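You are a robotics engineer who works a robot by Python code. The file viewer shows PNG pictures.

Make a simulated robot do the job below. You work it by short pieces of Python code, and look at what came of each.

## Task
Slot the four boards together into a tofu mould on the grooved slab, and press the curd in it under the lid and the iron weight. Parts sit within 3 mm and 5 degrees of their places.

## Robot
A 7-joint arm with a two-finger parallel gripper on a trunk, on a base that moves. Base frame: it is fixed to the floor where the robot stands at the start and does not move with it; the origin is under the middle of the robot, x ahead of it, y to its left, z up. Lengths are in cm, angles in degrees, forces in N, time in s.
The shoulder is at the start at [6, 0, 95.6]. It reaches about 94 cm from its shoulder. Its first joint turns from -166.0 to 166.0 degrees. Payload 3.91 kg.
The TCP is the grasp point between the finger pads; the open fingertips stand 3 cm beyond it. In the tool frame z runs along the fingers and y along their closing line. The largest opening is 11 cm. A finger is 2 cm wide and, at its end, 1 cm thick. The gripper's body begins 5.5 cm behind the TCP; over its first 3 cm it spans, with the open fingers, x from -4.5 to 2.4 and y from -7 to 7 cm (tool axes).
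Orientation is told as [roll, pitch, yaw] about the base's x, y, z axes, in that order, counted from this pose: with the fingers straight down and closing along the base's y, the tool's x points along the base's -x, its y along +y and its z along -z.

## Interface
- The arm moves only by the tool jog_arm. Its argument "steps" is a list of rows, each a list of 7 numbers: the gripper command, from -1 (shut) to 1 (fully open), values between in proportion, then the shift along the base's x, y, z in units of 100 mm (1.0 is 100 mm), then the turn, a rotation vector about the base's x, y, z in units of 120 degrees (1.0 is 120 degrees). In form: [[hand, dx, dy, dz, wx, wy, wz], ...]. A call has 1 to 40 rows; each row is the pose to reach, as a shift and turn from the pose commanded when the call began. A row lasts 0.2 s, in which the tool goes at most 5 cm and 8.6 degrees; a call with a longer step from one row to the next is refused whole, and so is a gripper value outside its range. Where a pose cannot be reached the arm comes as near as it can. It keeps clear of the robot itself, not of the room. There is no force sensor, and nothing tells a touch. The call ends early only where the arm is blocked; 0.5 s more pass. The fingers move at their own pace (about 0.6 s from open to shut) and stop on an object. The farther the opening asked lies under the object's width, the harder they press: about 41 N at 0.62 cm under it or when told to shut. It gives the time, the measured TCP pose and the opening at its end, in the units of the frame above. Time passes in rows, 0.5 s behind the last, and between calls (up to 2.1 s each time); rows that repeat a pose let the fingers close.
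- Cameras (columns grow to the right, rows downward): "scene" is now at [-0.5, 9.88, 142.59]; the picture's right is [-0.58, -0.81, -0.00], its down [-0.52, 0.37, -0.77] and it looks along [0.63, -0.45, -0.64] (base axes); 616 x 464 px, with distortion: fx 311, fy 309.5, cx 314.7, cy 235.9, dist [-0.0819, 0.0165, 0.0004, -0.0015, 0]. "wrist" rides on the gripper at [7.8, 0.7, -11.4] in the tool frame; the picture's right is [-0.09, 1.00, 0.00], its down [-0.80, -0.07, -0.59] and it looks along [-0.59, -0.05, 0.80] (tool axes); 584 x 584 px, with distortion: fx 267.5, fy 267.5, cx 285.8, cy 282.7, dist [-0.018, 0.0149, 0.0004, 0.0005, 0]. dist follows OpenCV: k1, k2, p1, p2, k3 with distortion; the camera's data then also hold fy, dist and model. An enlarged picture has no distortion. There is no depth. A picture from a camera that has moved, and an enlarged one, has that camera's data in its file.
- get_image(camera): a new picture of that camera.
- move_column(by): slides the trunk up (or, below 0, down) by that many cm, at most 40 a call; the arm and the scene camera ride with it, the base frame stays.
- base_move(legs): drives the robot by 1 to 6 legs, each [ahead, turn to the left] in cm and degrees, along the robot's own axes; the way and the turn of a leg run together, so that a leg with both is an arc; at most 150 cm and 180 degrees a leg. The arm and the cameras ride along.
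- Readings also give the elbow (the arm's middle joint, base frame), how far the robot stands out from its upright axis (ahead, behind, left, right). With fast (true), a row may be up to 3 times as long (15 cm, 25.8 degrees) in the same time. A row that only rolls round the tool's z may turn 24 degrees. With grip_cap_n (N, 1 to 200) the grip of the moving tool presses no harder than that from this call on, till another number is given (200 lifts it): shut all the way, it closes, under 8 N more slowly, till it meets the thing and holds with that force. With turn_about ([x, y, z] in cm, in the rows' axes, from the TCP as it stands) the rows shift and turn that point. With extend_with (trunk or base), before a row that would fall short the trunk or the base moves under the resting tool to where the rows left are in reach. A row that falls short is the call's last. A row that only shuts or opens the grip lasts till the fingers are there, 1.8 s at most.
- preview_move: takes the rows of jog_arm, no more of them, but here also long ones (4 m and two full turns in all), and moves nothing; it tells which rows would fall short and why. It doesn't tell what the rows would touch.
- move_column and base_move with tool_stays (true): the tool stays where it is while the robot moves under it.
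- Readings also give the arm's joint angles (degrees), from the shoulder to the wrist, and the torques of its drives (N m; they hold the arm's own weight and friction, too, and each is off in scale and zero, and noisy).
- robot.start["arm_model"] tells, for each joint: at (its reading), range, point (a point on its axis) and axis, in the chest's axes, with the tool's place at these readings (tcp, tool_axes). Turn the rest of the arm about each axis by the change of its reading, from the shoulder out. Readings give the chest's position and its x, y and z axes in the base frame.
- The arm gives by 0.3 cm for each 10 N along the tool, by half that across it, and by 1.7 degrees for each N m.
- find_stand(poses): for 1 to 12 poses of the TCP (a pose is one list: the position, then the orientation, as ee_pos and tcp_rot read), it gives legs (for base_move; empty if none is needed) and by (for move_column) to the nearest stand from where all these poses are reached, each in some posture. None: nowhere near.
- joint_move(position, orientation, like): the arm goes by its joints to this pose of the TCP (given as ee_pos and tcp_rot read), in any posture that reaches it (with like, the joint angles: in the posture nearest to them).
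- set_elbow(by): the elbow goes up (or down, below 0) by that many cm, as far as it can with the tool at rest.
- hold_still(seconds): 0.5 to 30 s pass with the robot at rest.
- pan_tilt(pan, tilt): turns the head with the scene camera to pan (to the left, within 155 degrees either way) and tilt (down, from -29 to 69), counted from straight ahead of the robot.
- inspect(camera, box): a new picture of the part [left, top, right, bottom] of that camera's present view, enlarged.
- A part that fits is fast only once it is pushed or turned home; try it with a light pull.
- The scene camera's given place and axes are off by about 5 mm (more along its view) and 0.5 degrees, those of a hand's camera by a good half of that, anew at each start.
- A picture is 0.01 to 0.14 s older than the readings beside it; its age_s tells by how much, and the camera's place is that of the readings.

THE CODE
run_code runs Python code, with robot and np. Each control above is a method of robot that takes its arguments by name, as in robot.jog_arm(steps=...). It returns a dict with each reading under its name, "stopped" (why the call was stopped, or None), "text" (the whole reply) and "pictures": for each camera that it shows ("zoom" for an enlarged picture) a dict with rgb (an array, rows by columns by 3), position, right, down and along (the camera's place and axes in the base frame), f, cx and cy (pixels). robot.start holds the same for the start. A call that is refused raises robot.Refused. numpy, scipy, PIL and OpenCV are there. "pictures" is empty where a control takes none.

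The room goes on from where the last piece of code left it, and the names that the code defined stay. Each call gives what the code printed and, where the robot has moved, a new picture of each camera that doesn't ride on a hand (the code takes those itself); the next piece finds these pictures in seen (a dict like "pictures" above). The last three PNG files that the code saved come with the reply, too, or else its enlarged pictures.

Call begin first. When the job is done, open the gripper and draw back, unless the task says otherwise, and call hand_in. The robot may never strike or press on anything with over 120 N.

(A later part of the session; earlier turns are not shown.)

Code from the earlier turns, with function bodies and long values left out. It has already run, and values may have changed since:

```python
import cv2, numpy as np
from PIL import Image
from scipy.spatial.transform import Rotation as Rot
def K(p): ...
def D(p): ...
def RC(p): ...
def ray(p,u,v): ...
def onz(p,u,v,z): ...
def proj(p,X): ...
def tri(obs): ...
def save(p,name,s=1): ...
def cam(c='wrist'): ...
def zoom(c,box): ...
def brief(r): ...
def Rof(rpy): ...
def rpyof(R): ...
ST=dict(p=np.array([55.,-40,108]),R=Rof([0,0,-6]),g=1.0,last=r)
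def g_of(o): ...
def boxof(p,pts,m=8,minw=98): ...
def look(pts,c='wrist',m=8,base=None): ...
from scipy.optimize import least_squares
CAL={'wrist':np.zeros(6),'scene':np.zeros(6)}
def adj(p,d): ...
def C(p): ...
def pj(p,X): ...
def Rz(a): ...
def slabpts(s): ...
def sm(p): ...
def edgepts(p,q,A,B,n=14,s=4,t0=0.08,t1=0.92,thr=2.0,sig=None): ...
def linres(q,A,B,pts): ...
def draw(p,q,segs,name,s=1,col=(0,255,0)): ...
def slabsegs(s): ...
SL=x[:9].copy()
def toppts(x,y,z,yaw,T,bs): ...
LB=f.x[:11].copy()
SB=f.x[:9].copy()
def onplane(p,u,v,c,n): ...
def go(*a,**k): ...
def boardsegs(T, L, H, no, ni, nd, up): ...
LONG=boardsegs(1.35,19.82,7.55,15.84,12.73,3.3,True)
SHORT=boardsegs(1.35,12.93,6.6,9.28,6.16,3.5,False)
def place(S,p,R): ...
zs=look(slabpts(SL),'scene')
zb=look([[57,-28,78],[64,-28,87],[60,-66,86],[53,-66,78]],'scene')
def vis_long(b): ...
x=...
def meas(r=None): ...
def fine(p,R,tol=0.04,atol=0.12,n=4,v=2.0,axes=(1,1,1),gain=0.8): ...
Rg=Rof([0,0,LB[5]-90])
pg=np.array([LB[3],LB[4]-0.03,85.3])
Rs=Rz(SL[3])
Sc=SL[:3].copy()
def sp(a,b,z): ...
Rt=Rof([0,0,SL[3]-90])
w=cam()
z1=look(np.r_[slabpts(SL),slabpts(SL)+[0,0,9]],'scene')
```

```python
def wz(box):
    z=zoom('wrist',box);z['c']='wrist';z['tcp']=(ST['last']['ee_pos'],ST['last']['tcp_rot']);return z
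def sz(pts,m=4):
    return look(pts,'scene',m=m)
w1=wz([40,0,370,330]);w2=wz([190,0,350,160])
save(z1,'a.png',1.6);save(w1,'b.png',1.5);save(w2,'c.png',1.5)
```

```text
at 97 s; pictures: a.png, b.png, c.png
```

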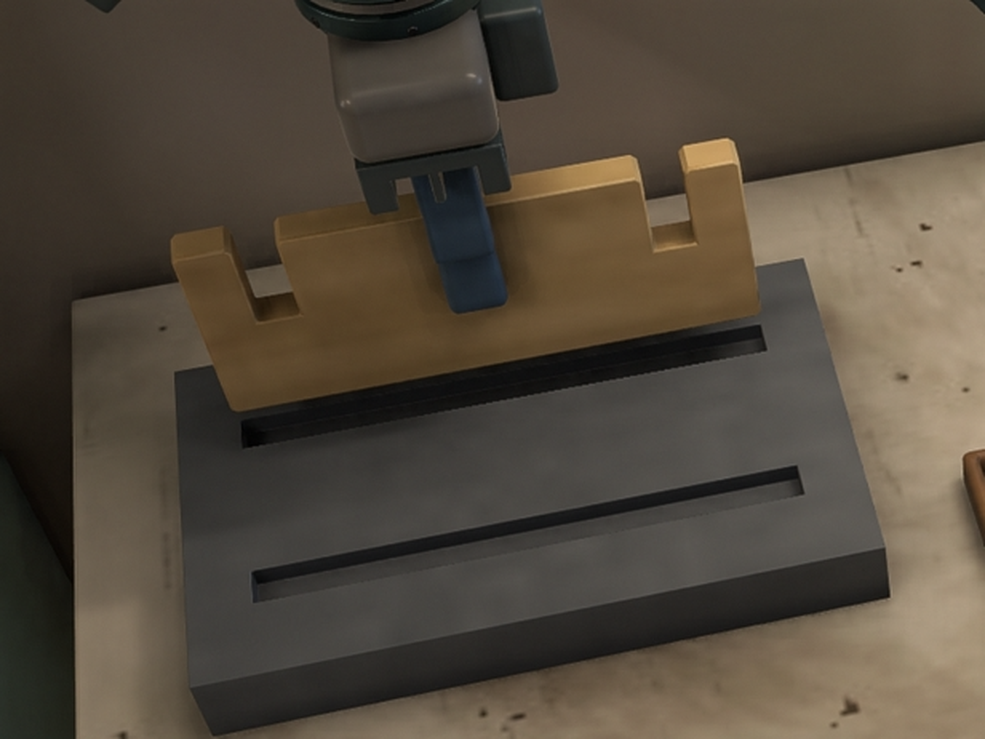

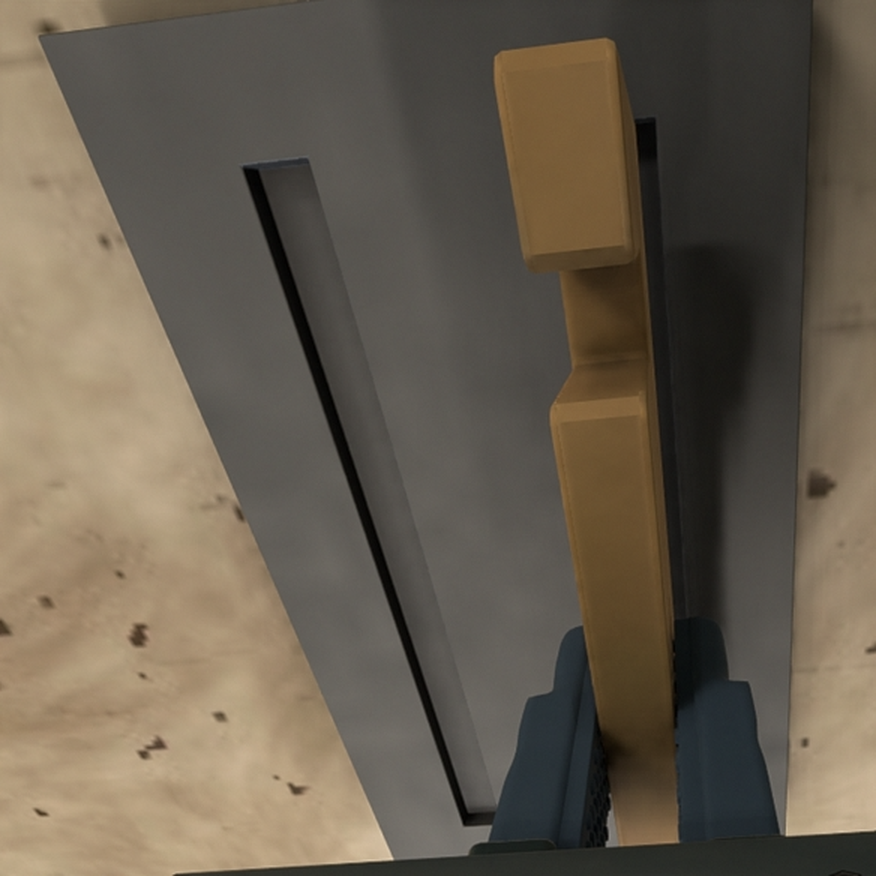

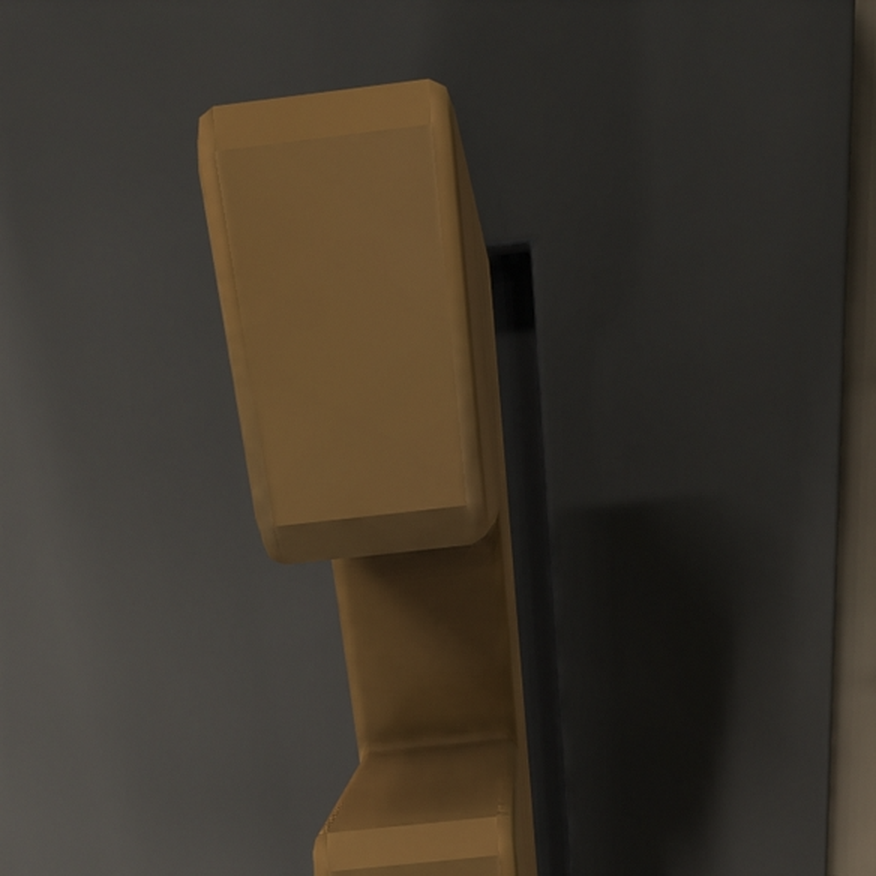

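```python
def occl(o,X,boxes):
    # True where the segment o->X passes through a box (centre,R,half)
    out=np.zeros(len(X),bool)
    for c,R,h in boxes:
        a=(o-c)@R;d=(X-o)@R;d=np.where(np.abs(d)<1e-9,1e-9,d)
        t1=(-np.array(h)-a)/d;t2=(np.array(h)-a)/d
        lo=np.minimum(t1,t2).max(1);hi=np.maximum(t1,t2).min(1)
        out|=(lo<hi)&(lo<0.995)&(hi>0)
    return out
def toolboxes(p,R,op):
    B=[(p+R@[0,s*(op/2+1.1),-1.0],R,[1.3,1.2,4.9]) for s in(-1,1)]
    B.append((p+R@[-1,0,-8.5],R,[3.8,7.4,3.5]));B.append((p+R@[0,0,-5],R,[2.9,7.4,1.6]));return B
def ep(p,q,A,B,boxes,s,n=None,thr=2.0):
    L=np.linalg.norm(B-A);n=n or int(np.clip(L*1.2,3,16));ts=(np.arange(n)+.5)/n;ts=0.06+0.88*ts;X=A+(B-A)*ts[:,None];ok=~occl(q['position'],X,boxes)
    P=[edgepts(p,q,A,B,n=1,s=s,t0=t,t1=t,thr=thr) for t in ts[ok]]
    return np.concatenate(P) if P else np.zeros((0,2))
def rv(x): return Rot.from_rotvec(x,degrees=True).as_matrix()
def rob(r): return np.sign(r)*np.sqrt(np.log1p(r*r))
def fitheld(views,part,inh,sig,world,wboxes=[],S=(8,4,2.5),show=True,dims=None,dsig=None):
    """views: list of zoom pics; part(dims)->dict(wrist=segs,scene=segs,box=(centre,half)); inh=(p,R) of the part in the tool; world: dict cam->segs"""
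    tp,tR=meas();op=ST['last']['opening'];nd=len(dims)
    def un(x):
        p=tp+x[:3];R=rv(x[3:6])@tR
        hp=inh[0]+x[12:15];hR=rv(x[15:18])@inh[1]
        Qs=[]
        for v in views:
            q=C(v)
            if v['c']=='wrist':
                M=rv(x[3:6]);q['position']=p+M@(q['position']-tp);q['right'],q['down'],q['along']=(M@RC(q)).T
            else: q=adj(q,x[6:12])
            Qs.append(q)
        return p,R,p+R@hp,R@hR,Qs,part(np.array(dims)+x[18:]),hp,hR
    x=np.zeros(18+nd);sg=np.r_[[.08]*3,[.12]*3,[.15]*3,[.15]*3,sig,dsig]
    for s in S:
        p,R,bp,bR,Qs,G,_,_=un(x);tb=toolboxes(p,R,op);M=[]
        for i,v in enumerate(views):
            for j,(A,B) in enumerate(world[v['c']]):
                pts=ep(v,Qs[i],A,B,tb+wboxes+[(bp+bR@G['box'][0],bR,np.array(G['box'][1])+.12)],min(s,6))
                if len(pts):M.append((i,0,j,pts))
            for j,(A,B) in enumerate(place(G[v['c']],bp,bR)):
                pts=ep(v,Qs[i],A,B,tb+wboxes,s)
                if len(pts):M.append((i,1,j,pts))
        def res(x):
            p,R,bp,bR,Qs,G,_,_=un(x);o=[x/sg];PS={c:place(G[c],bp,bR) for c in('wrist','scene')}
            for i,k,j,pts in M:
                c=views[i]['c'];A,B=(PS[c] if k else world[c])[j];o.append(rob(linres(Qs[i],A,B,pts)/0.8))
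            return np.concatenate(o)
        f=least_squares(res,x);x=f.x
    p,R,bp,bR,Qs,G,hp,hR=un(x)
    print('cost %.1f n %d'%(f.cost,len(f.fun)),'tool err',x[:6],'inhand',hp,x[15:18],'dims',np.array(dims)+x[18:])
    if show:
        for i,v in enumerate(views):
            sc=1.5;im=draw(v,Qs[i],place(G[v['c']],bp,bR),None,s=sc);
            for ii,k,j,pts in M:
                if ii==i:
                    for u in pts: cv2.circle(im,tuple(int(round((a+.5)*sc-.5)) for a in u),2,(255,0,0) if k else (0,200,255),-1)
            Image.fromarray(im).save('v%d.png'%i)
    return dict(p=bp,R=bR,tp=p,tR=R,inh=(hp,hR),dims=np.array(dims)+x[18:],Q=Qs)
def longpart(d):
    T,L,H,no,ni=d;t=T/2;c=0.12
    W=[((-t,2.5,-c),(-t,ni/2-.2,-c)),((-t,no/2+.2,-c),(-t,L/2-.2,-c)),((t,2,-H+c),(t,L/2-.3,-H+c)),((-.45,L/2,-.2),(.45,L/2,-.2)),((-t,-3,-c),(-t,2.5,-c))]
    Sg=[((-t,-L/2+.3,-H+c),(-t,L/2-.3,-H+c)),((t,-ni/2+.3,-c),(t,ni/2-.3,-c))]
    for s in(-1,1):
        Sg+=[((-t+c,s*L/2,-.4),(-t+c,s*L/2,-H+.4)),((-t+c,s*ni/2,-.4),(-t+c,s*ni/2,-1.8)),((t-c,s*no/2,-.4),(t-c,s*no/2,-2.8)),((t,s*(no/2+.3),-c),(t,s*(L/2-.3),-c))]
    return dict(wrist=np.array(W,float),scene=np.array(Sg,float),box=(np.array([0,0,-H/2]),[t,L/2,H/2]))
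def inslab(p,R): return (p-Sc)@Rs,Rot.from_matrix(Rs.T@R).as_rotvec(degrees=True)
SS=np.array(slabsegs(SL));world=dict(wrist=SS,scene=SS)
Rin=Rof([0,0,-90]).T
inh=(np.array([0.12,0,-0.85]),Rin);dimsL=[1.38,19.82,7.55,15.84,12.73]
F=fitheld([w1,z1],longpart,inh,[.3,.08,.3,.4,1.5,.4],world,dims=dimsL,dsig=[.04,.08,.1,.08,.08])
def report(F,H,L):
    print('top',*inslab(F['p'],F['R']),'bottom ends',[inslab(F['p']+F['R']@[0,s*L/2,-H],F['R'])[0] for s in(-1,1)])
report(F,F['dims'][2],F['dims'][1]);print('groove a',SL[6]/2)
```

```text
cost 30.8 n 280 tool err [-0.    0.08  0.02  0.11  0.11 -0.05] inhand [-0.25 -0.16 -1.04] [ 0.18  0.07 -0.01] dims [ 1.42 19.78  7.73 15.83 12.75]
top [ 3.53 -0.09  9.86] [-0.03  0.21  0.12] bottom ends [array([ 3.53, -9.98,  2.14]), array([3.48, 9.8 , 2.12])]
groove a 3.85497982077048
at 97 s; pictures: v0.png, v1.png
```

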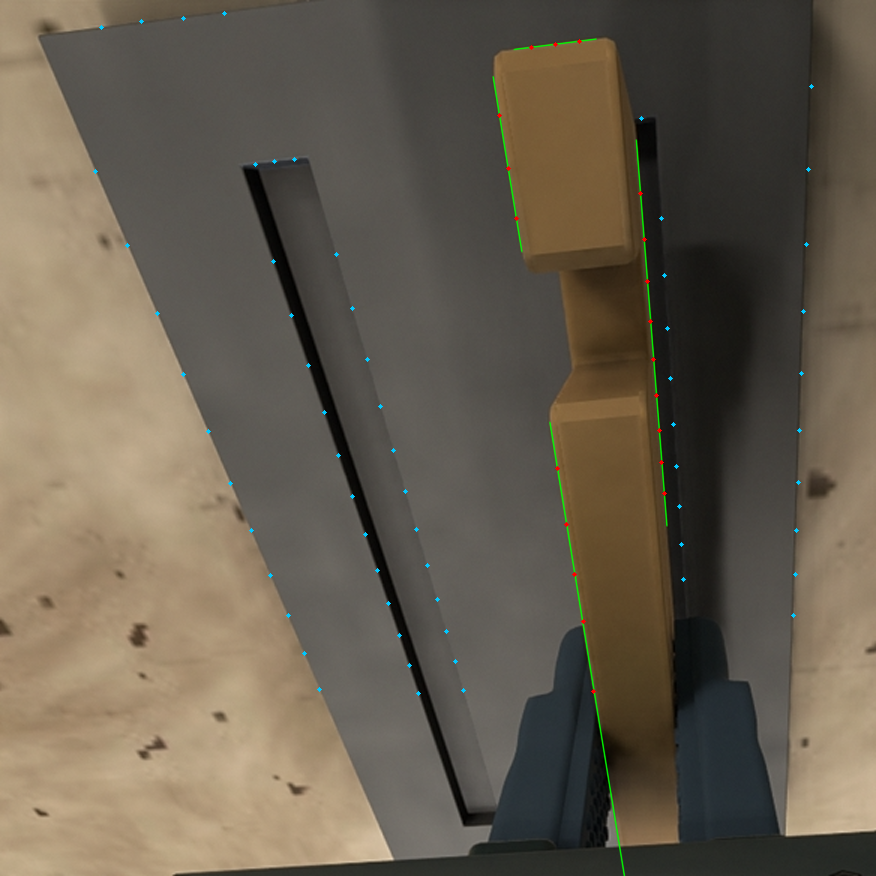

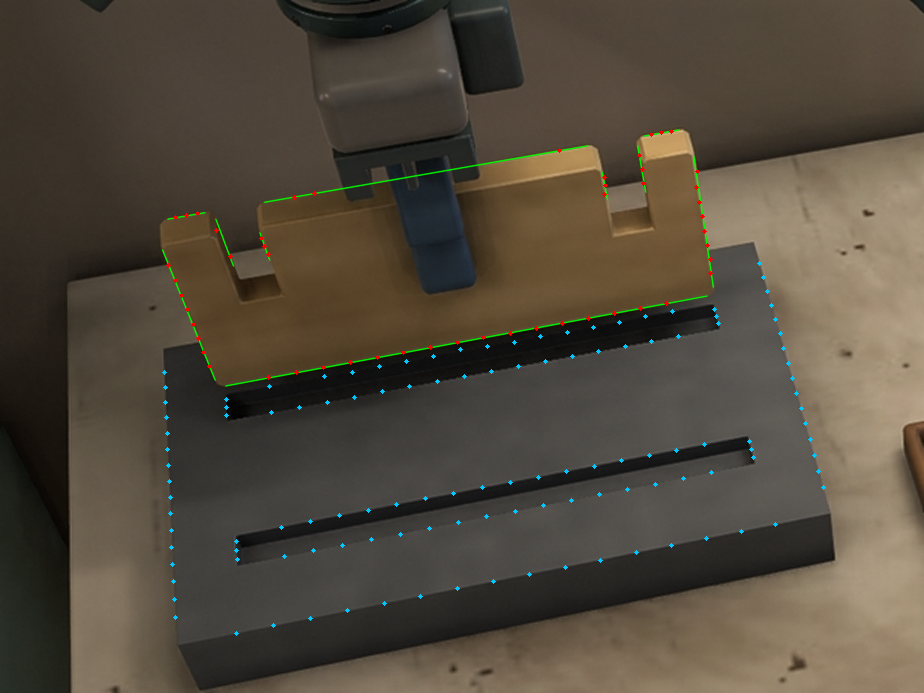

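```python
def correct(F,pd,Rd,ref=np.zeros(3),v=0.8,gain=1.0,rgain=1.0):
    # move so that the part's point ref (part frame) gets to pd and the part's axes to Rd
    dr=Rot.from_matrix(Rd@F['R'].T).as_rotvec(degrees=True)*rgain;M=rv(dr)
    cur=F['p']+F['R']@ref;d=pd-cur;d[:2]*=gain
    newp=cur+d+M@(F['tp']-cur)
    return go(ST['p']+newp-F['tp'],R=M@ST['R'],v=v,hold=4)
scpts=np.r_[slabpts(SL),slabpts(SL)+[0,0,9]]
def mlong(F,show=True,wboxes=[]):
    w=wz([40,0,370,330]) if inslab(F['p'],F['R'])[0][0]>0 else wz([170,0,500,330]);z=sz(scpts)
    F=fitheld([w,z],longpart,F['inh'],[.1,.08,.1,.3,.5,.3],world,dims=dimsL,dsig=[.02,.04,.05,.05,.05],show=show,wboxes=wboxes,S=(5,3,2.5))
    report(F,F['dims'][2],F['dims'][1]);return F
dimsL=[1.41,19.79,7.7,15.83,12.74];HL=7.7
correct(F,sp(SL[6]/2,0,0.5),Rs,ref=np.array([0,0,-HL]))
F=mlong(F)
```

```text
cmd [ 77.21 -12.34  88.09] [  0.21   0.04 -96.97] | got [77.11, -12.23, 88.17] [0.1, -0.2, -96.7] open 1.38 tq [-0.33, -23.95, 3.17, -5.4, 0.09, 0.14, 0.23]
cost 15.4 n 245 tool err [-0.12  0.05 -0.03  0.03  0.12 -0.05] inhand [-0.2  -0.08 -1.06] [-0.01  0.04  0.08] dims [ 1.42 19.78  7.72 15.79 12.69]
top [3.86 0.02 8.16] [-0.08  0.2   0.04] bottom ends [array([ 3.84, -9.88,  0.45]), array([3.82, 9.89, 0.42])]
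at 99 s; pictures: scene, v0.png, v1.png
```

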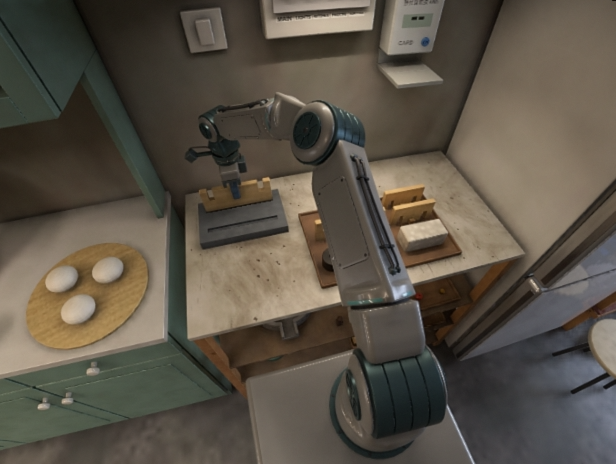

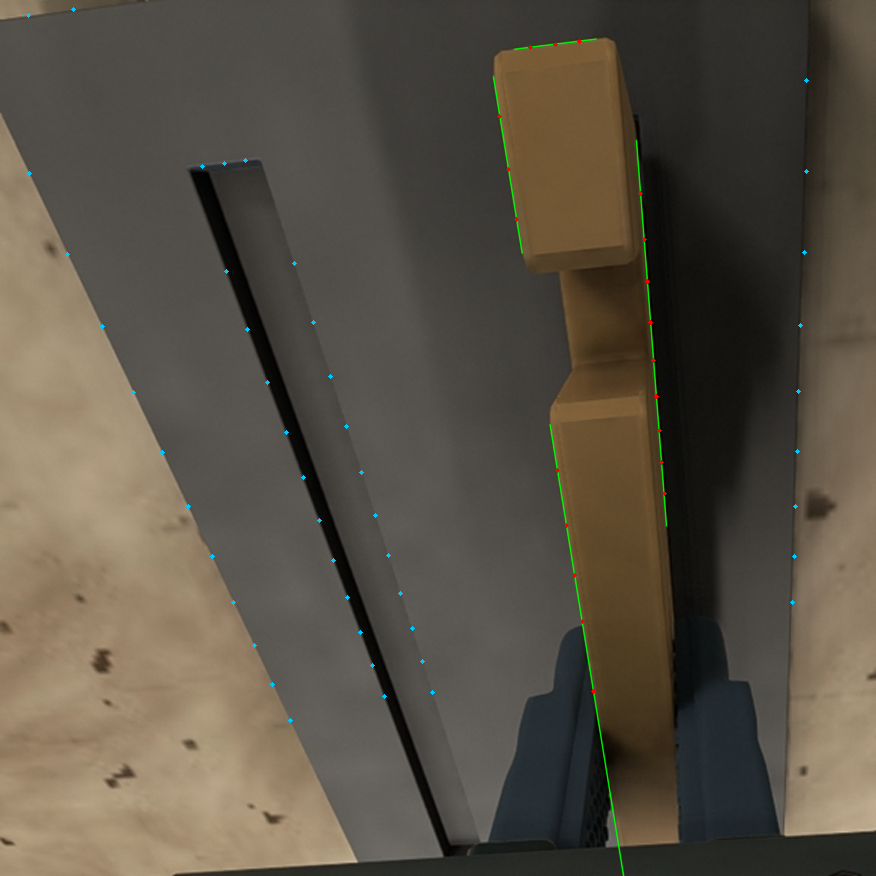

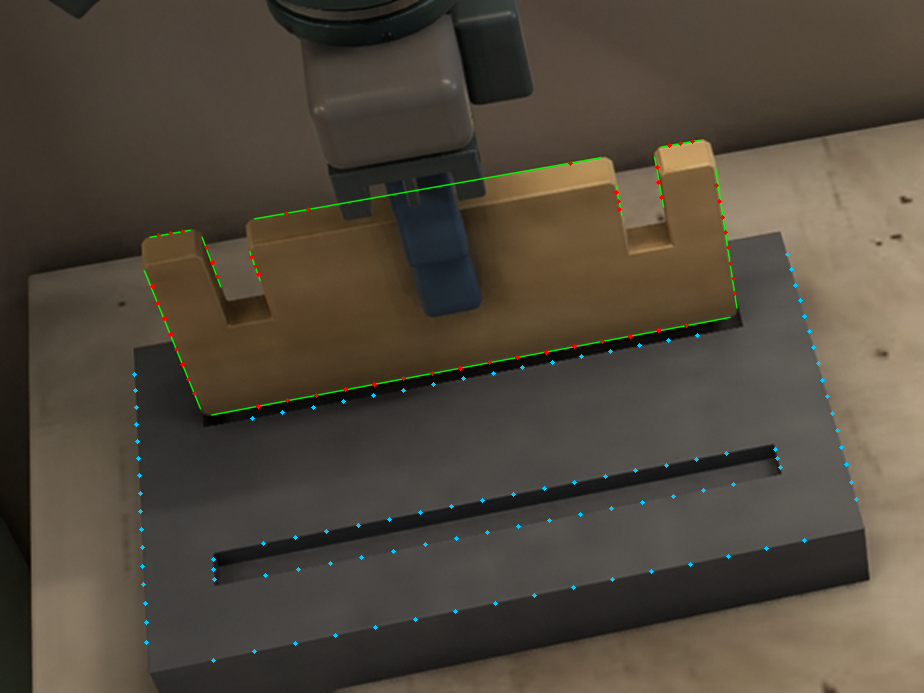

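```python
def down(n,dz=0.3,lag=0.3):
    z0=meas()[0][2]-ST['p'][2]
    for i in range(n):
        r=go(ST['p']+[0,0,-dz],hold=1,quiet=True);l=r['ee_pos'][2]-ST['p'][2]
        print('z %.2f lag %.2f'%(r['ee_pos'][2],l),np.array(r['ee_pos'][:2])-ST['p'][:2],r['tcp_rot'],r['joint torques'])
        if l-z0>lag: break
down(5)
F=mlong(F)
```

```text
z 87.94 lag 0.15 [-0.23 -0.08] [0.1, -0.2, -96.7] [0.04, -24.58, 3.19, -5.1, 0.12, 0.14, 0.21]
z 87.68 lag 0.19 [-0.24 -0.05] [0.1, -0.2, -96.7] [-0.47, -24.21, 3.18, -5.09, 0.07, 0.06, 0.22]
z 87.36 lag 0.17 [-0.08  0.16] [0.1, -0.2, -96.7] [-0.42, -24.59, 3.09, -5.12, 0.04, 0.03, 0.25]
z 87.06 lag 0.17 [-0.17  0.06] [0.1, -0.2, -96.8] [0.37, -24.76, 3.18, -5.3, 0.07, -0.02, 0.23]
z 87.04 lag 0.45 [-0.17  0.05] [0.1, -0.1, -96.8] [-0.35, -21.5, 2.51, -4.48, -0.05, -0.15, 0.19]
cost 21.3 n 231 tool err [-0.1   0.07  0.04  0.05  0.13 -0.08] inhand [-0.14  0.01 -0.96] [-0.02 -0.04 -0.02] dims [ 1.41 19.78  7.72 15.78 12.68]
top [3.91 0.03 6.99] [-0.01  0.2  -0.07] bottom ends [array([ 3.87, -9.86, -0.74]), array([ 3.9 ,  9.92, -0.74])]
at 102 s; pictures: scene, v0.png, v1.png
```

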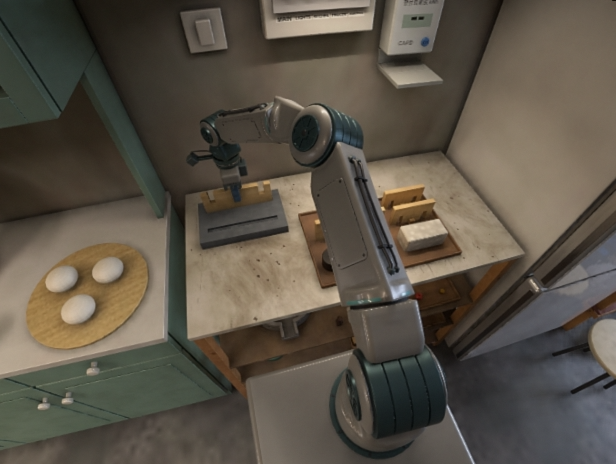

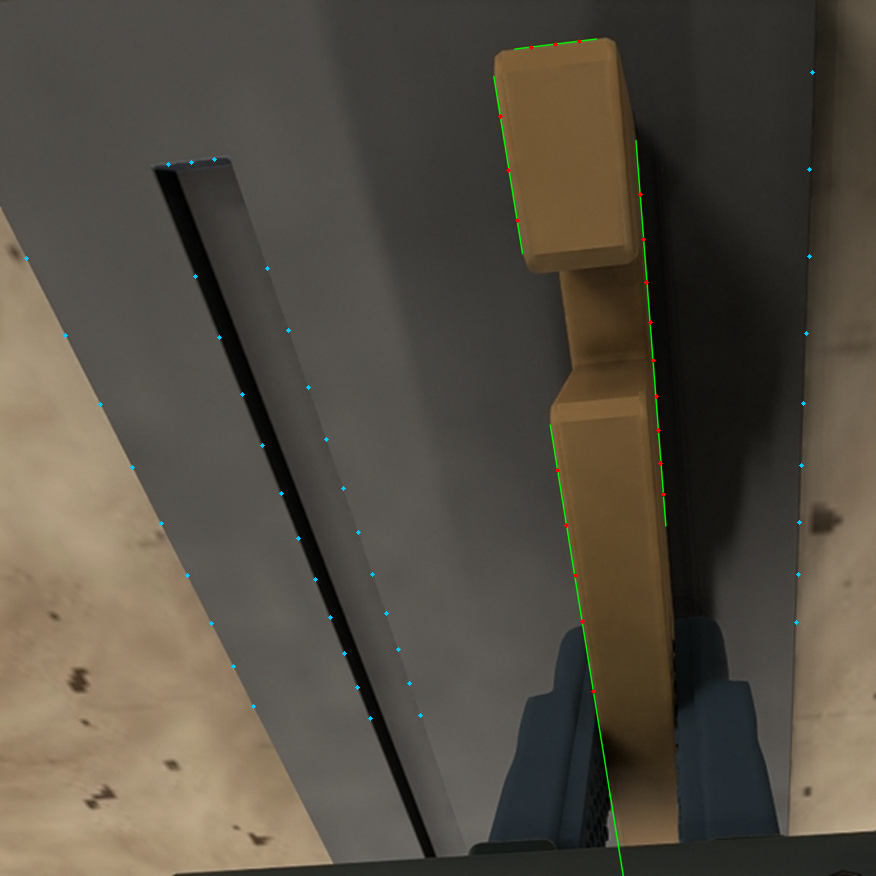

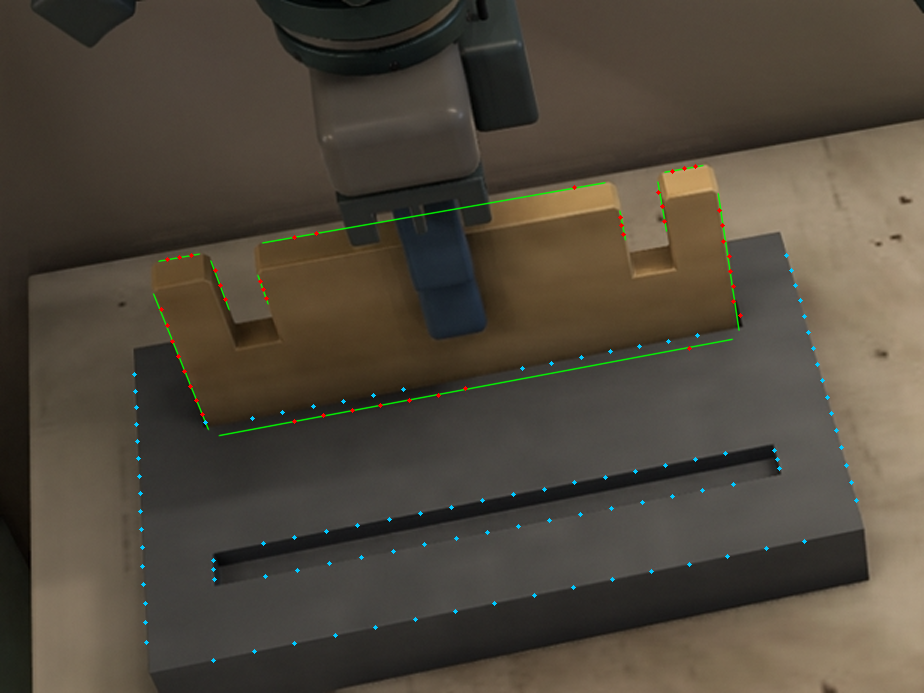

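```python
down(1,0.25)
go(ST['p']+[0,0,0.45],hold=2)
go(g=g_of(2.4),hold=3);go(g=g_of(4.0),hold=2)
go(ST['p']+[0,0,11],v=2)
go([LB[0],LB[1],98],[0,0,LB[2]-90])
Rg=Rof([0,0,LB[2]-90]);pg=np.array([LB[0]+0.03,LB[1]-0.05,85.3])
go(pg+[0,0,5.5],R=Rg,v=2,hold=3)
w=look(vis_long(0).reshape(-1,3));draw(w,C(w),place(LONG,[LB[0],LB[1],LB[6]],Rz(LB[2])),'c.png',s=1.5)
z=sz(scpts);save(z,'a.png')
```

```text
z 87.03 lag 0.69 [-0.18  0.05] [0.2, -0.1, -96.8] [-0.31, -18.3, 1.94, -3.66, 0.06, -0.18, 0.17]
cmd [ 77.21 -12.34  86.79] [  0.21   0.04 -96.97] | got [77.04, -12.29, 87.04] [0.1, -0.1, -96.8] open 1.38 tq [-0.24, -22.34, 2.73, -4.6, 0.1, 0.11, 0.18]
cmd [ 77.21 -12.34  86.79] [  0.21   0.04 -96.97] | got [77.09, -12.08, 86.8] [0.1, -0.1, -96.8] open 2.35 tq [-0.21, -23.86, 3.05, -5.13, 0.1, 0.13, 0.21]
cmd [ 77.21 -12.34  86.79] [  0.21   0.04 -96.97] | got [77.1, -12.08, 86.78] [0.1, -0.2, -96.8] open 3.95 tq [-0.17, -23.85, 2.97, -5.11, 0.09, 0.13, 0.22]
cmd [ 77.21 -12.34  97.79] [  0.21   0.04 -96.97] | got [76.94, -12.03, 97.92] [0.1, -0.1, -96.8] open 3.95 tq [-0.68, -22.42, 2.78, -5.57, 0.1, 0.26, 0.2]
cmd [ 56.55 -39.09  98.  ] [  0.     0.   -96.78] | got [56.34, -39.04, 97.88] [0.2, -0.1, -96.8] open 3.95 tq [-0.42, -13.54, 2.0, -5.46, 0.0, 0.25, 0.26]
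cmd [ 56.58 -39.14  90.8 ] [  0.     0.   -96.78] | got [56.52, -39.17, 90.77] [0.1, -0.1, -96.8] open 3.95 tq [0.09, -15.83, 2.59, -4.61, 0.16, 0.14, 0.2]
at 111 s; pictures: scene, c.png, a.png
```

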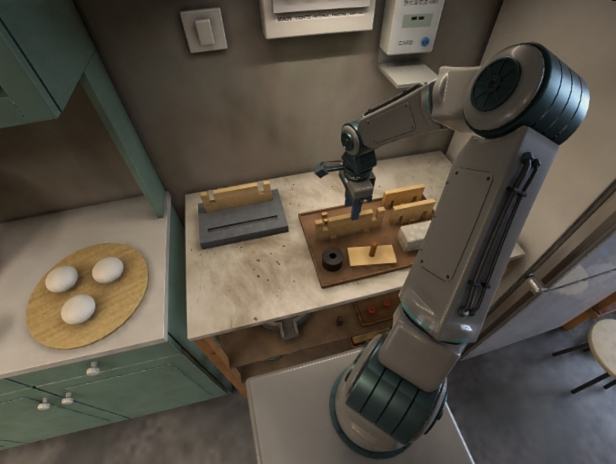

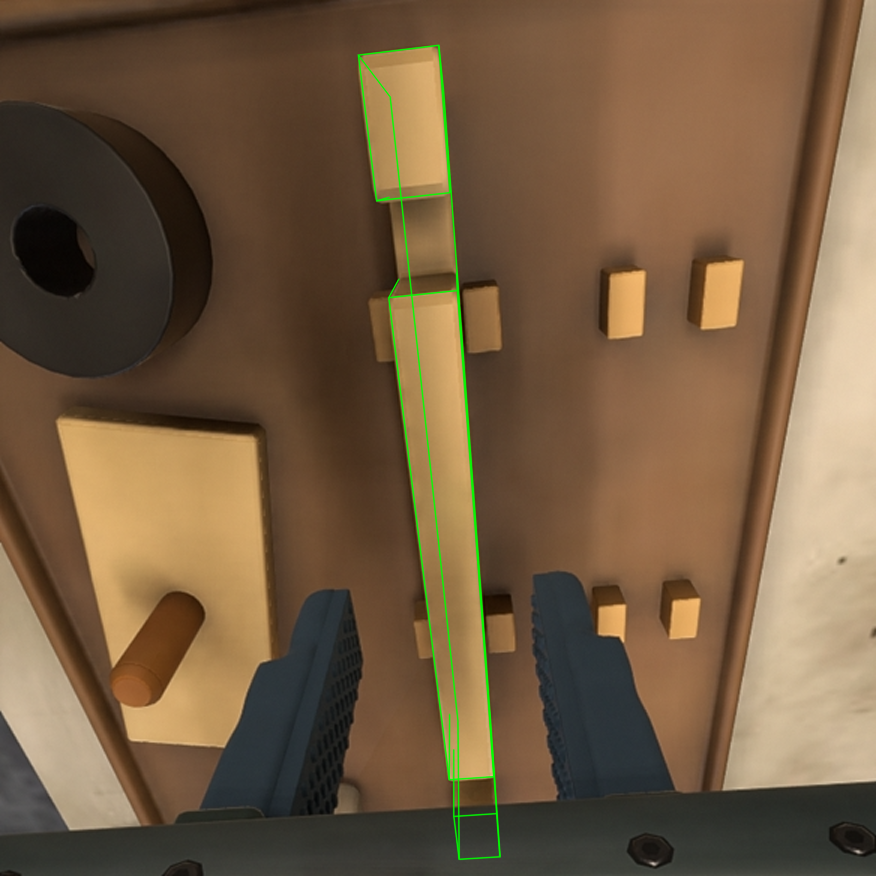

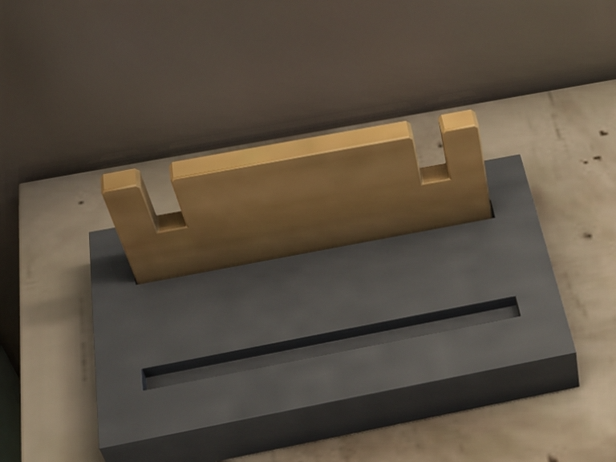

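```python
go(pg+[0,0,2],R=Rg,v=1.5,quiet=True);go(pg,R=Rg,v=1,hold=3)
go(g=-1,hold=4,grip_cap_n=15);go(g=-1,hold=3,grip_cap_n=45)
go(pg+[0,0,2.5],R=Rg,v=0.6);go(pg+[0,0,13],R=Rg,v=2)
go(sp(-SL[6]/2-0.3,0,17),R=Rt,v=2.5)
go(sp(-SL[6]/2+0.2,0,6.7+2.0),R=Rt,v=1.5,hold=4)
farbox=(sp(SL[6]/2,0,3.1),Rs,[.85,10.1,4.0])
w=wz([170,0,500,330]);z=sz(scpts)
F=fitheld([w,z],longpart,(np.array([-.1,-.05,-1.0]),Rin),[.3,.08,.3,.4,1.5,.4],world,wboxes=[],dims=dimsL,dsig=[.02,.04,.05,.05,.05]);report(F,7.7,19.8)
```

```text
cmd [ 56.58 -39.14  85.3 ] [  0.     0.   -96.78] | got [56.31, -39.09, 85.28] [0.1, -0.1, -96.8] open 3.95 tq [-0.07, -17.1, 2.53, -4.04, 0.1, 0.2, 0.22]
cmd [ 56.58 -39.14  85.3 ] [  0.     0.   -96.78] | got [56.5, -39.13, 85.36] [0.2, -0.1, -96.7] open 1.41 tq [-0.21, -16.23, 2.32, -2.94, 0.37, 0.9, 0.23]
cmd [ 56.58 -39.14  85.3 ] [  0.     0.   -96.78] | got [56.51, -39.13, 85.36] [0.1, -0.1, -96.7] open 1.35 tq [-0.13, -16.17, 2.29, -2.92, 0.35, 0.96, 0.22]
cmd [ 56.58 -39.14  87.8 ] [  0.     0.   -96.78] | got [56.46, -39.13, 87.84] [-0.1, 0.2, -96.7] open 1.35 tq [-0.27, -16.11, 2.59, -4.7, 0.07, 0.2, 0.21]
cmd [ 56.58 -39.14  98.3 ] [  0.     0.   -96.78] | got [56.53, -39.07, 98.44] [-0.2, 0.2, -96.7] open 1.35 tq [-0.62, -13.54, 2.26, -5.66, 0.12, 0.23, 0.21]
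cmd [ 68.92 -11.43  98.05] [  0.     0.   -96.85] | got [68.55, -11.28, 98.17] [0.3, 0.0, -96.6] open 1.35 tq [0.0, -19.97, 3.26, -5.44, 0.18, 0.03, 0.19]
cmd [ 69.42 -11.49  89.75] [  0.     0.   -96.85] | got [69.28, -11.48, 89.81] [0.3, -0.1, -96.6] open 1.35 tq [-0.26, -20.9, 3.21, -5.22, 0.12, 0.17, 0.22]
cost 15.6 n 209 tool err [-0.01  0.16 -0.01 -0.01  0.05  0.01] inhand [-0.13 -0.08 -0.94] [0.19 0.25 0.15] dims [ 1.42 19.8   7.72 15.81 12.77]
top [-3.91  0.01  9.69] [ 0.14 -0.07  0.11] bottom ends [array([-3.88, -9.87,  1.97]), array([-3.92,  9.93,  2.01])]
at 126 s; pictures: scene, v0.png, v1.png
```

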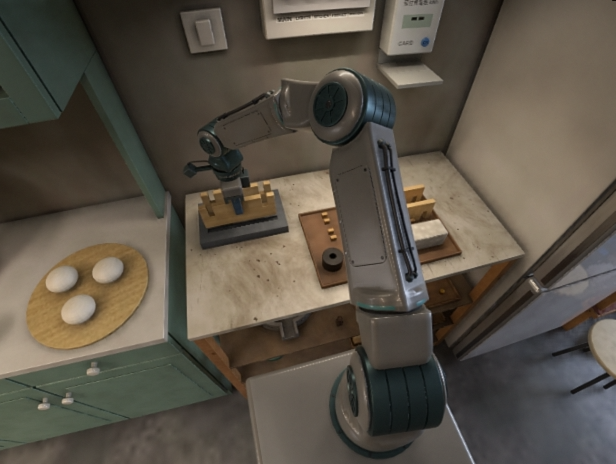

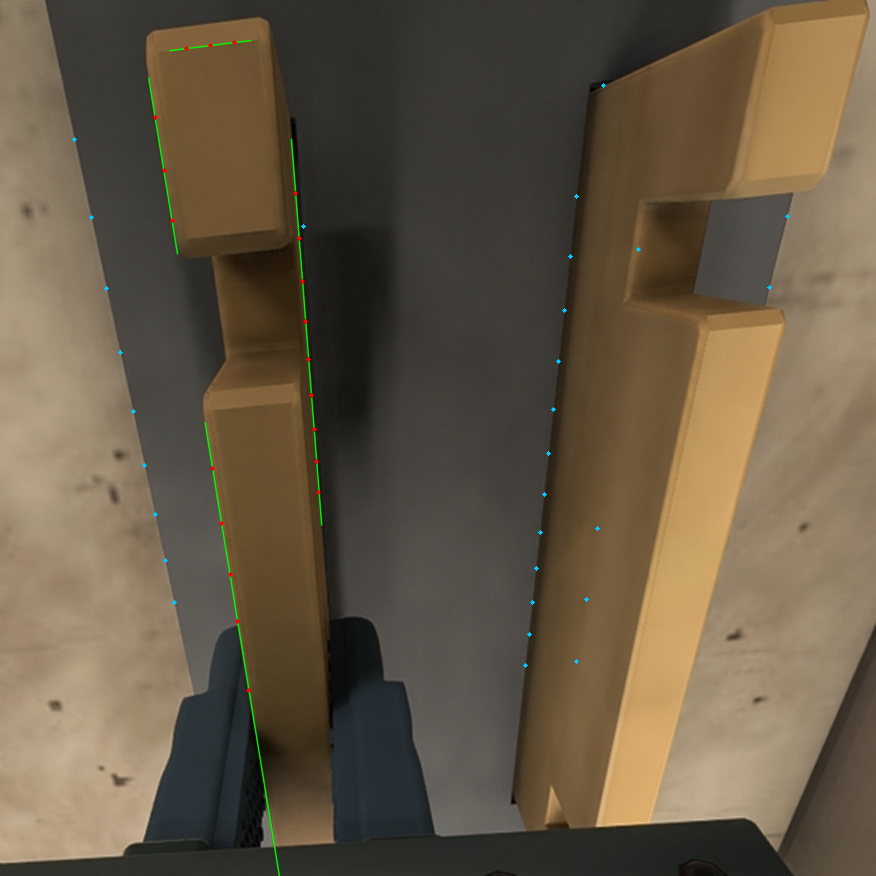

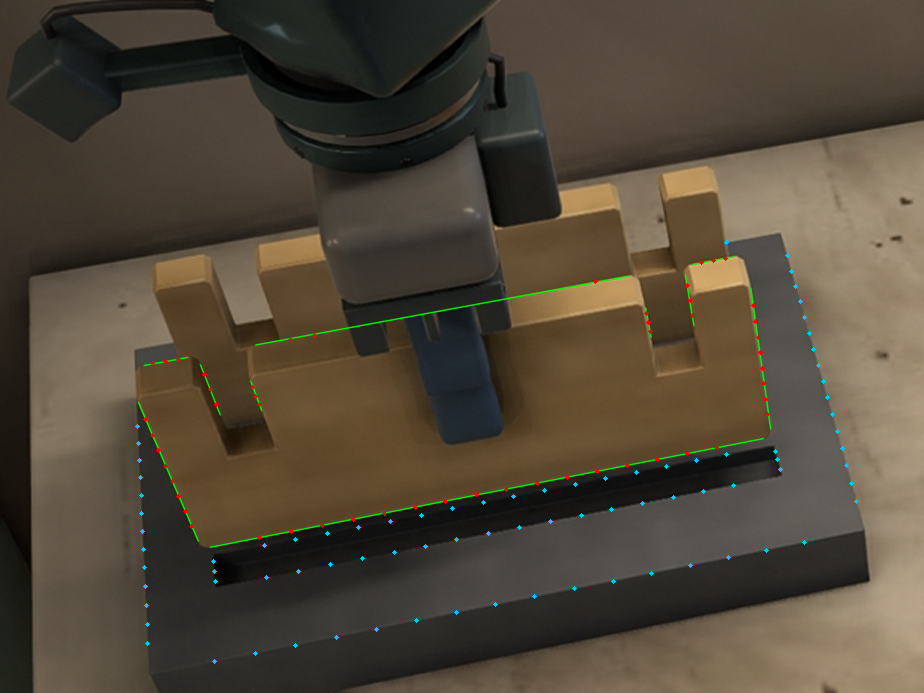

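```python
F=fitheld([w,z],longpart,(np.array([.12,-.05,-1.0]),Rin),[.3,.08,.3,.4,1.5,.4],world,wboxes=[],dims=dimsL,dsig=[.02,.04,.05,.05,.05],show=False);report(F,7.7,19.8)
correct(F,sp(-SL[6]/2,0,0.5),Rs,ref=np.array([0,0,-HL]))
F=mlong(F)
```

```text
cost 13.1 n 212 tool err [-0.03  0.01 -0.02  0.02  0.04  0.01] inhand [ 0.03 -0.08 -0.95] [0.18 0.19 0.15] dims [ 1.42 19.8   7.73 15.82 12.77]
top [-3.91  0.03  9.69] [ 0.1  -0.08  0.11] bottom ends [array([-3.88, -9.86,  1.98]), array([-3.92,  9.94,  2.01])]
cmd [ 69.47 -11.52  88.25] [ -0.08  -0.1  -96.97] | got [69.3, -11.29, 88.41] [0.3, -0.1, -96.6] open 1.35 tq [-0.19, -21.18, 3.32, -5.03, 0.13, 0.14, 0.21]
cost 8.9 n 186 tool err [-0.04  0.    0.04  0.05 -0.01  0.  ] inhand [-0.07 -0.04 -0.83] [ 0.05 -0.06  0.04] dims [ 1.41 19.81  7.73 15.81 12.77]
top [-3.88  0.11  8.24] [ 0.09 -0.06  0.07] bottom ends [array([-3.86, -9.78,  0.5 ]), array([-3.88, 10.03,  0.52])]
at 127 s; pictures: scene, v0.png, v1.png
```

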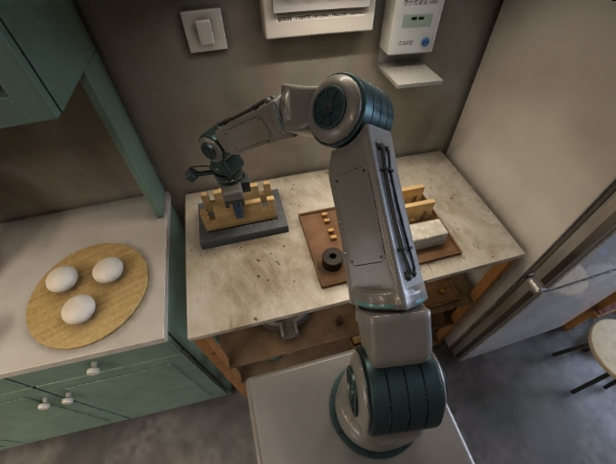

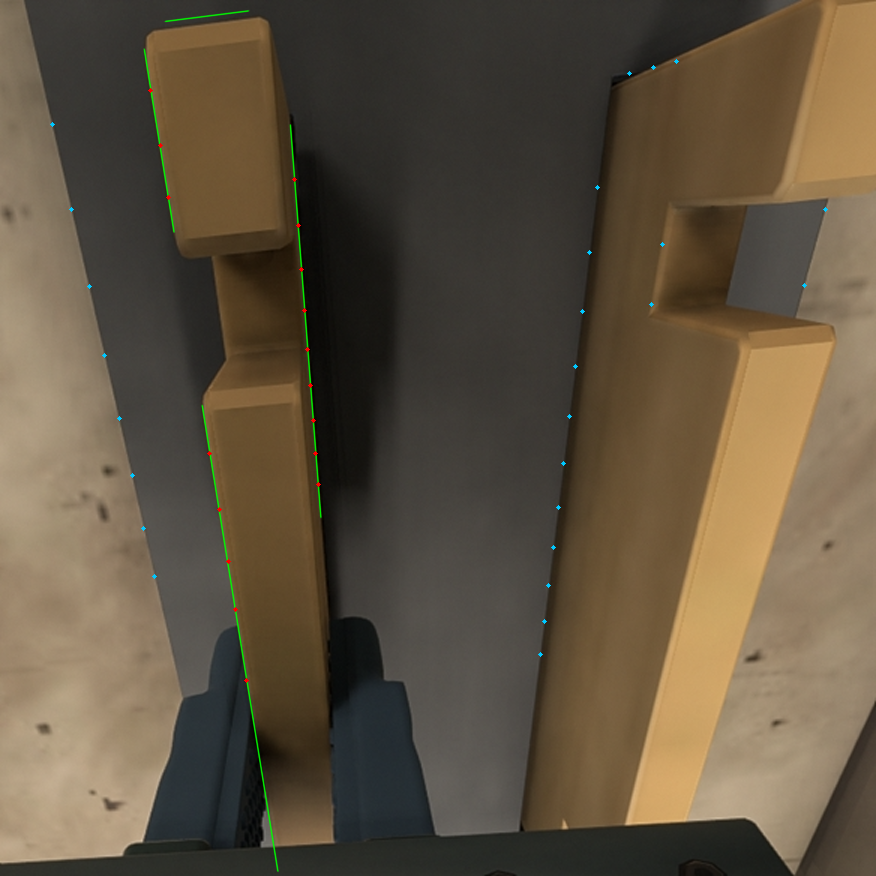

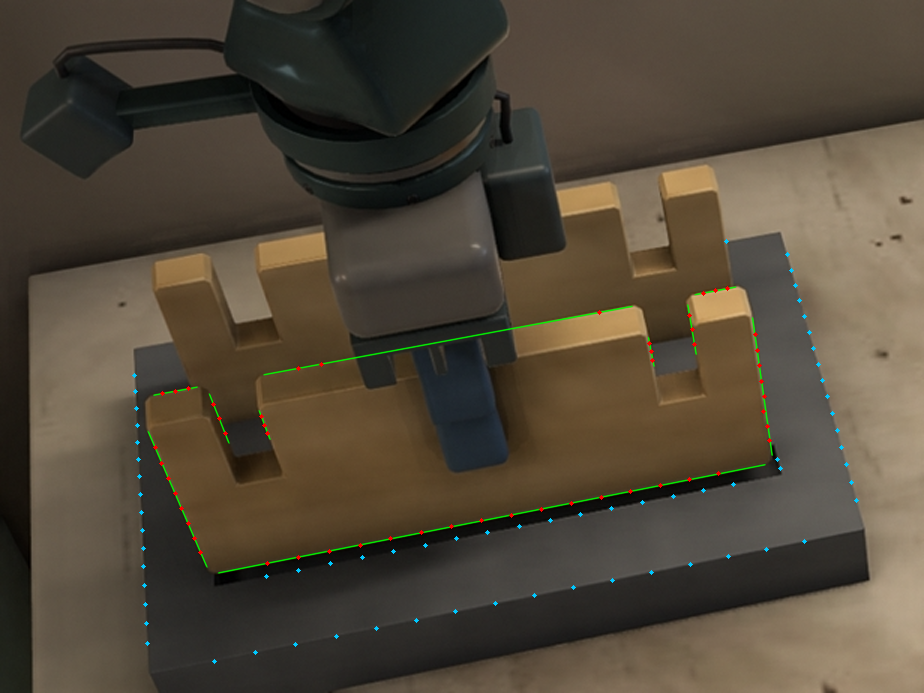

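```python
go(ST['p']+Rs@[0.02,-0.1,-0.2],hold=2)
down(5,0.27)
F=mlong(F)
```

```text
cmd [ 69.48 -11.62  88.05] [ -0.08  -0.1  -96.97] | got [69.36, -11.43, 88.13] [0.3, -0.1, -96.6] open 1.35 tq [-0.26, -21.3, 3.19, -4.86, 0.06, 0.05, 0.24]
z 87.89 lag 0.11 [-0.11  0.1 ] [0.3, -0.1, -96.6] [-0.53, -20.92, 3.28, -4.87, 0.06, 0.04, 0.22]
z 87.63 lag 0.12 [-0.21  0.01] [0.2, -0.1, -96.7] [-0.63, -20.48, 3.08, -4.85, -0.03, -0.05, 0.22]
z 87.29 lag 0.05 [-0.21  0.22] [0.2, -0.1, -96.7] [-0.42, -21.2, 3.22, -5.02, 0.01, 0.0, 0.22]
z 87.14 lag 0.17 [-0.16  0.11] [0.2, -0.1, -96.7] [-0.36, -21.22, 3.14, -4.91, -0.02, -0.07, 0.19]
z 87.10 lag 0.40 [-0.17  0.11] [0.3, 0.0, -96.7] [-0.61, -18.73, 2.75, -4.41, -0.01, 0.02, 0.17]
cost 15.7 n 174 tool err [-0.03  0.07  0.15 -0.   -0.    0.04] inhand [-0.07 -0.03 -0.79] [ 0.03 -0.06  0.03] dims [ 1.41 19.81  7.68 15.81 12.76]
top [-3.83 -0.04  6.99] [ 0.07 -0.03 -0.03] bottom ends [array([-3.83, -9.93, -0.7 ]), array([-3.82,  9.88, -0.68])]
at 131 s; pictures: scene, v0.png, v1.png
```

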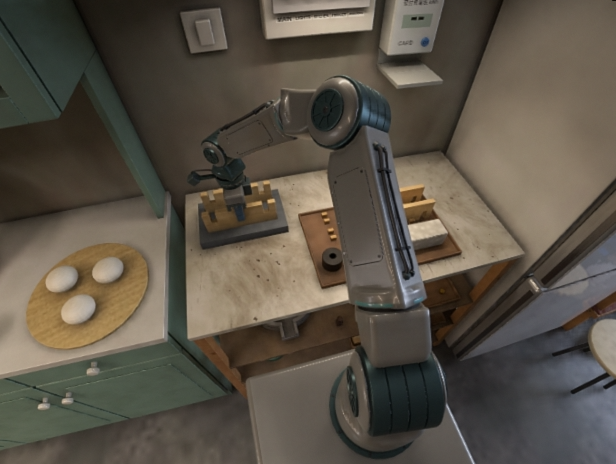

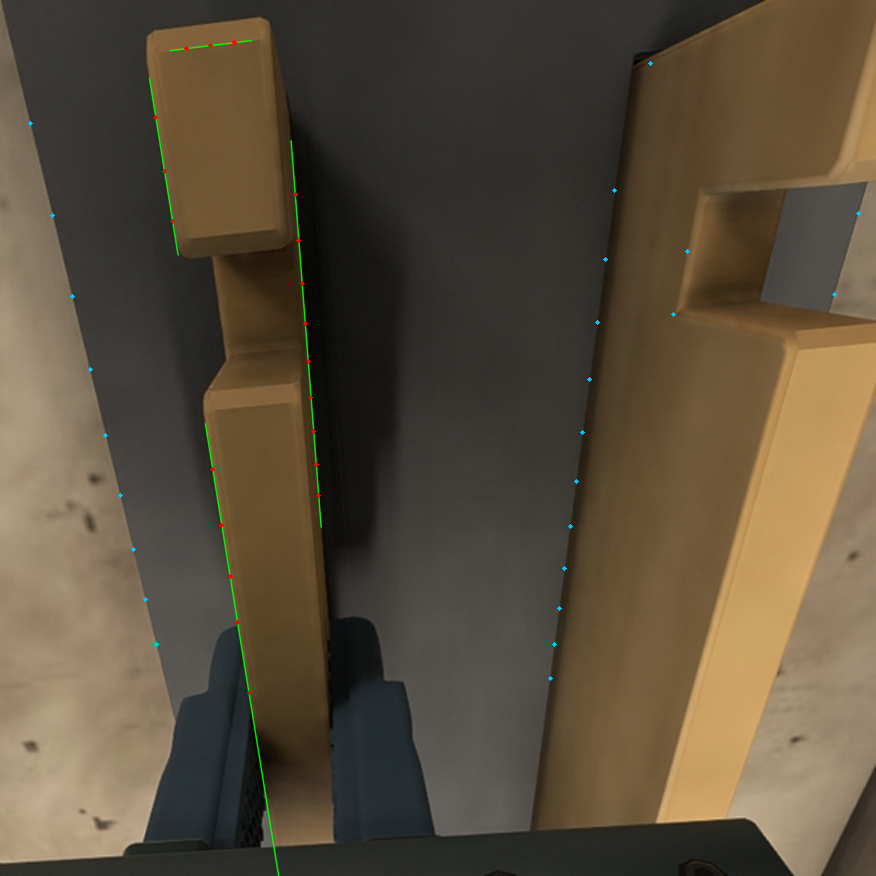

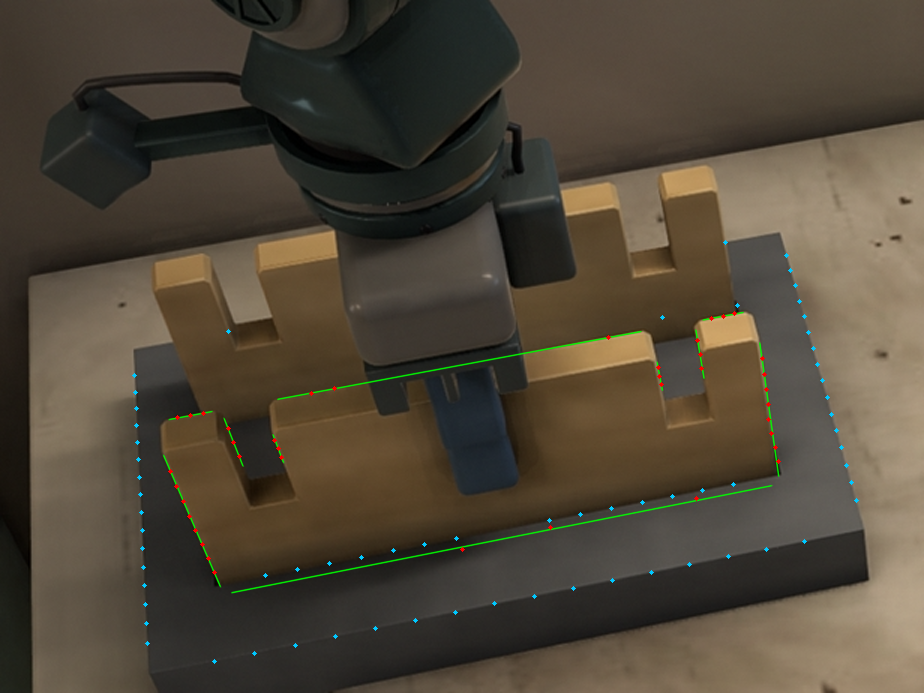

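```python
down(1,0.2)
go(ST['p']+[0,0,0.45],hold=2,quiet=True)
go(g=g_of(2.4),hold=3,quiet=True);go(g=g_of(3.6),hold=2)
go(ST['p']+[0,0,11],v=2)
mp=np.array([sp(a,b,z) for a in(-5,5) for b in(-10.5,10.5) for z in(0,7)])
go(sp(0,-2,19),R=Rt,g=g_of(8),hold=3);VM=[look(mp)]
go(sp(4,0,19),[0,0,SL[3]],hold=3);VM.append(look(mp))
go([SB[3],SB[4],99],[0,0,SB[5]-90],g=g_of(4.0))
Rg=Rof([0,0,SB[5]-90]);pg=np.array([SB[3]+0.1,SB[4]-0.05,84.9])
go(pg+[0,0,5.5],R=Rg,v=2,hold=3)
PS=place(SHORT,[SB[3],SB[4],SB[6]],Rz(SB[5]))
w=look(PS.reshape(-1,3));draw(w,C(w),PS,'c.png',s=1.5)
for i in(0,1):
    draw(VM[i],C(VM[i]),list(SS)+[s for a in(-1,1) for s in place(LONG,sp(a*SL[6]/2,0,6.85),Rs) if s[0][2]>87 and s[1][2]>87],'m%d.png'%i,s=1.5)
```

```text
z 87.10 lag 0.60 [-0.15  0.11] [0.2, 0.0, -96.7] [-0.46, -16.45, 2.02, -3.99, -0.26, -0.5, 0.18]
cmd [ 69.48 -11.62  86.95] [ -0.08  -0.1  -96.97] | got [69.46, -11.59, 87.09] [0.2, -0.1, -96.8] open 3.55 tq [-0.18, -20.63, 3.21, -4.79, 0.09, 0.13, 0.23]
cmd [ 69.48 -11.62  97.95] [ -0.08  -0.1  -96.97] | got [69.35, -11.43, 98.07] [0.2, 0.0, -96.8] open 3.55 tq [-0.62, -18.89, 2.85, -5.58, 0.08, 0.26, 0.2]
cmd [ 72.81 -13.91 100.05] [  0.     0.   -96.85] | got [72.69, -13.84, 100.22] [0.2, -0.1, -96.7] open 8.03 tq [-0.14, -21.12, 2.91, -5.38, 0.03, 0.03, 0.24]
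cmd [ 77.02 -12.4  100.05] [ 0.    0.   -6.85] | got [77.07, -12.32, 100.23] [0.1, 0.1, -6.9] open 8.03 tq [-0.14, -23.33, 3.57, -4.34, 0.12, 0.12, 0.25]
cmd [ 60.77 -59.21  99.  ] [  0.     0.   -96.84] | got [60.56, -59.26, 99.14] [0.2, 0.2, -97.0] open 4.03 tq [-0.52, -20.83, 2.8, -5.26, 0.02, 0.06, 0.24]
cmd [ 60.87 -59.26  90.4 ] [  0.     0.   -96.84] | got [60.7, -59.07, 90.65] [0.2, 0.1, -96.9] open 4.03 tq [-0.22, -21.0, 3.19, -5.1, 0.11, 0.19, 0.22]
at 146 s; pictures: scene, c.png, m0.png, m1.png
```

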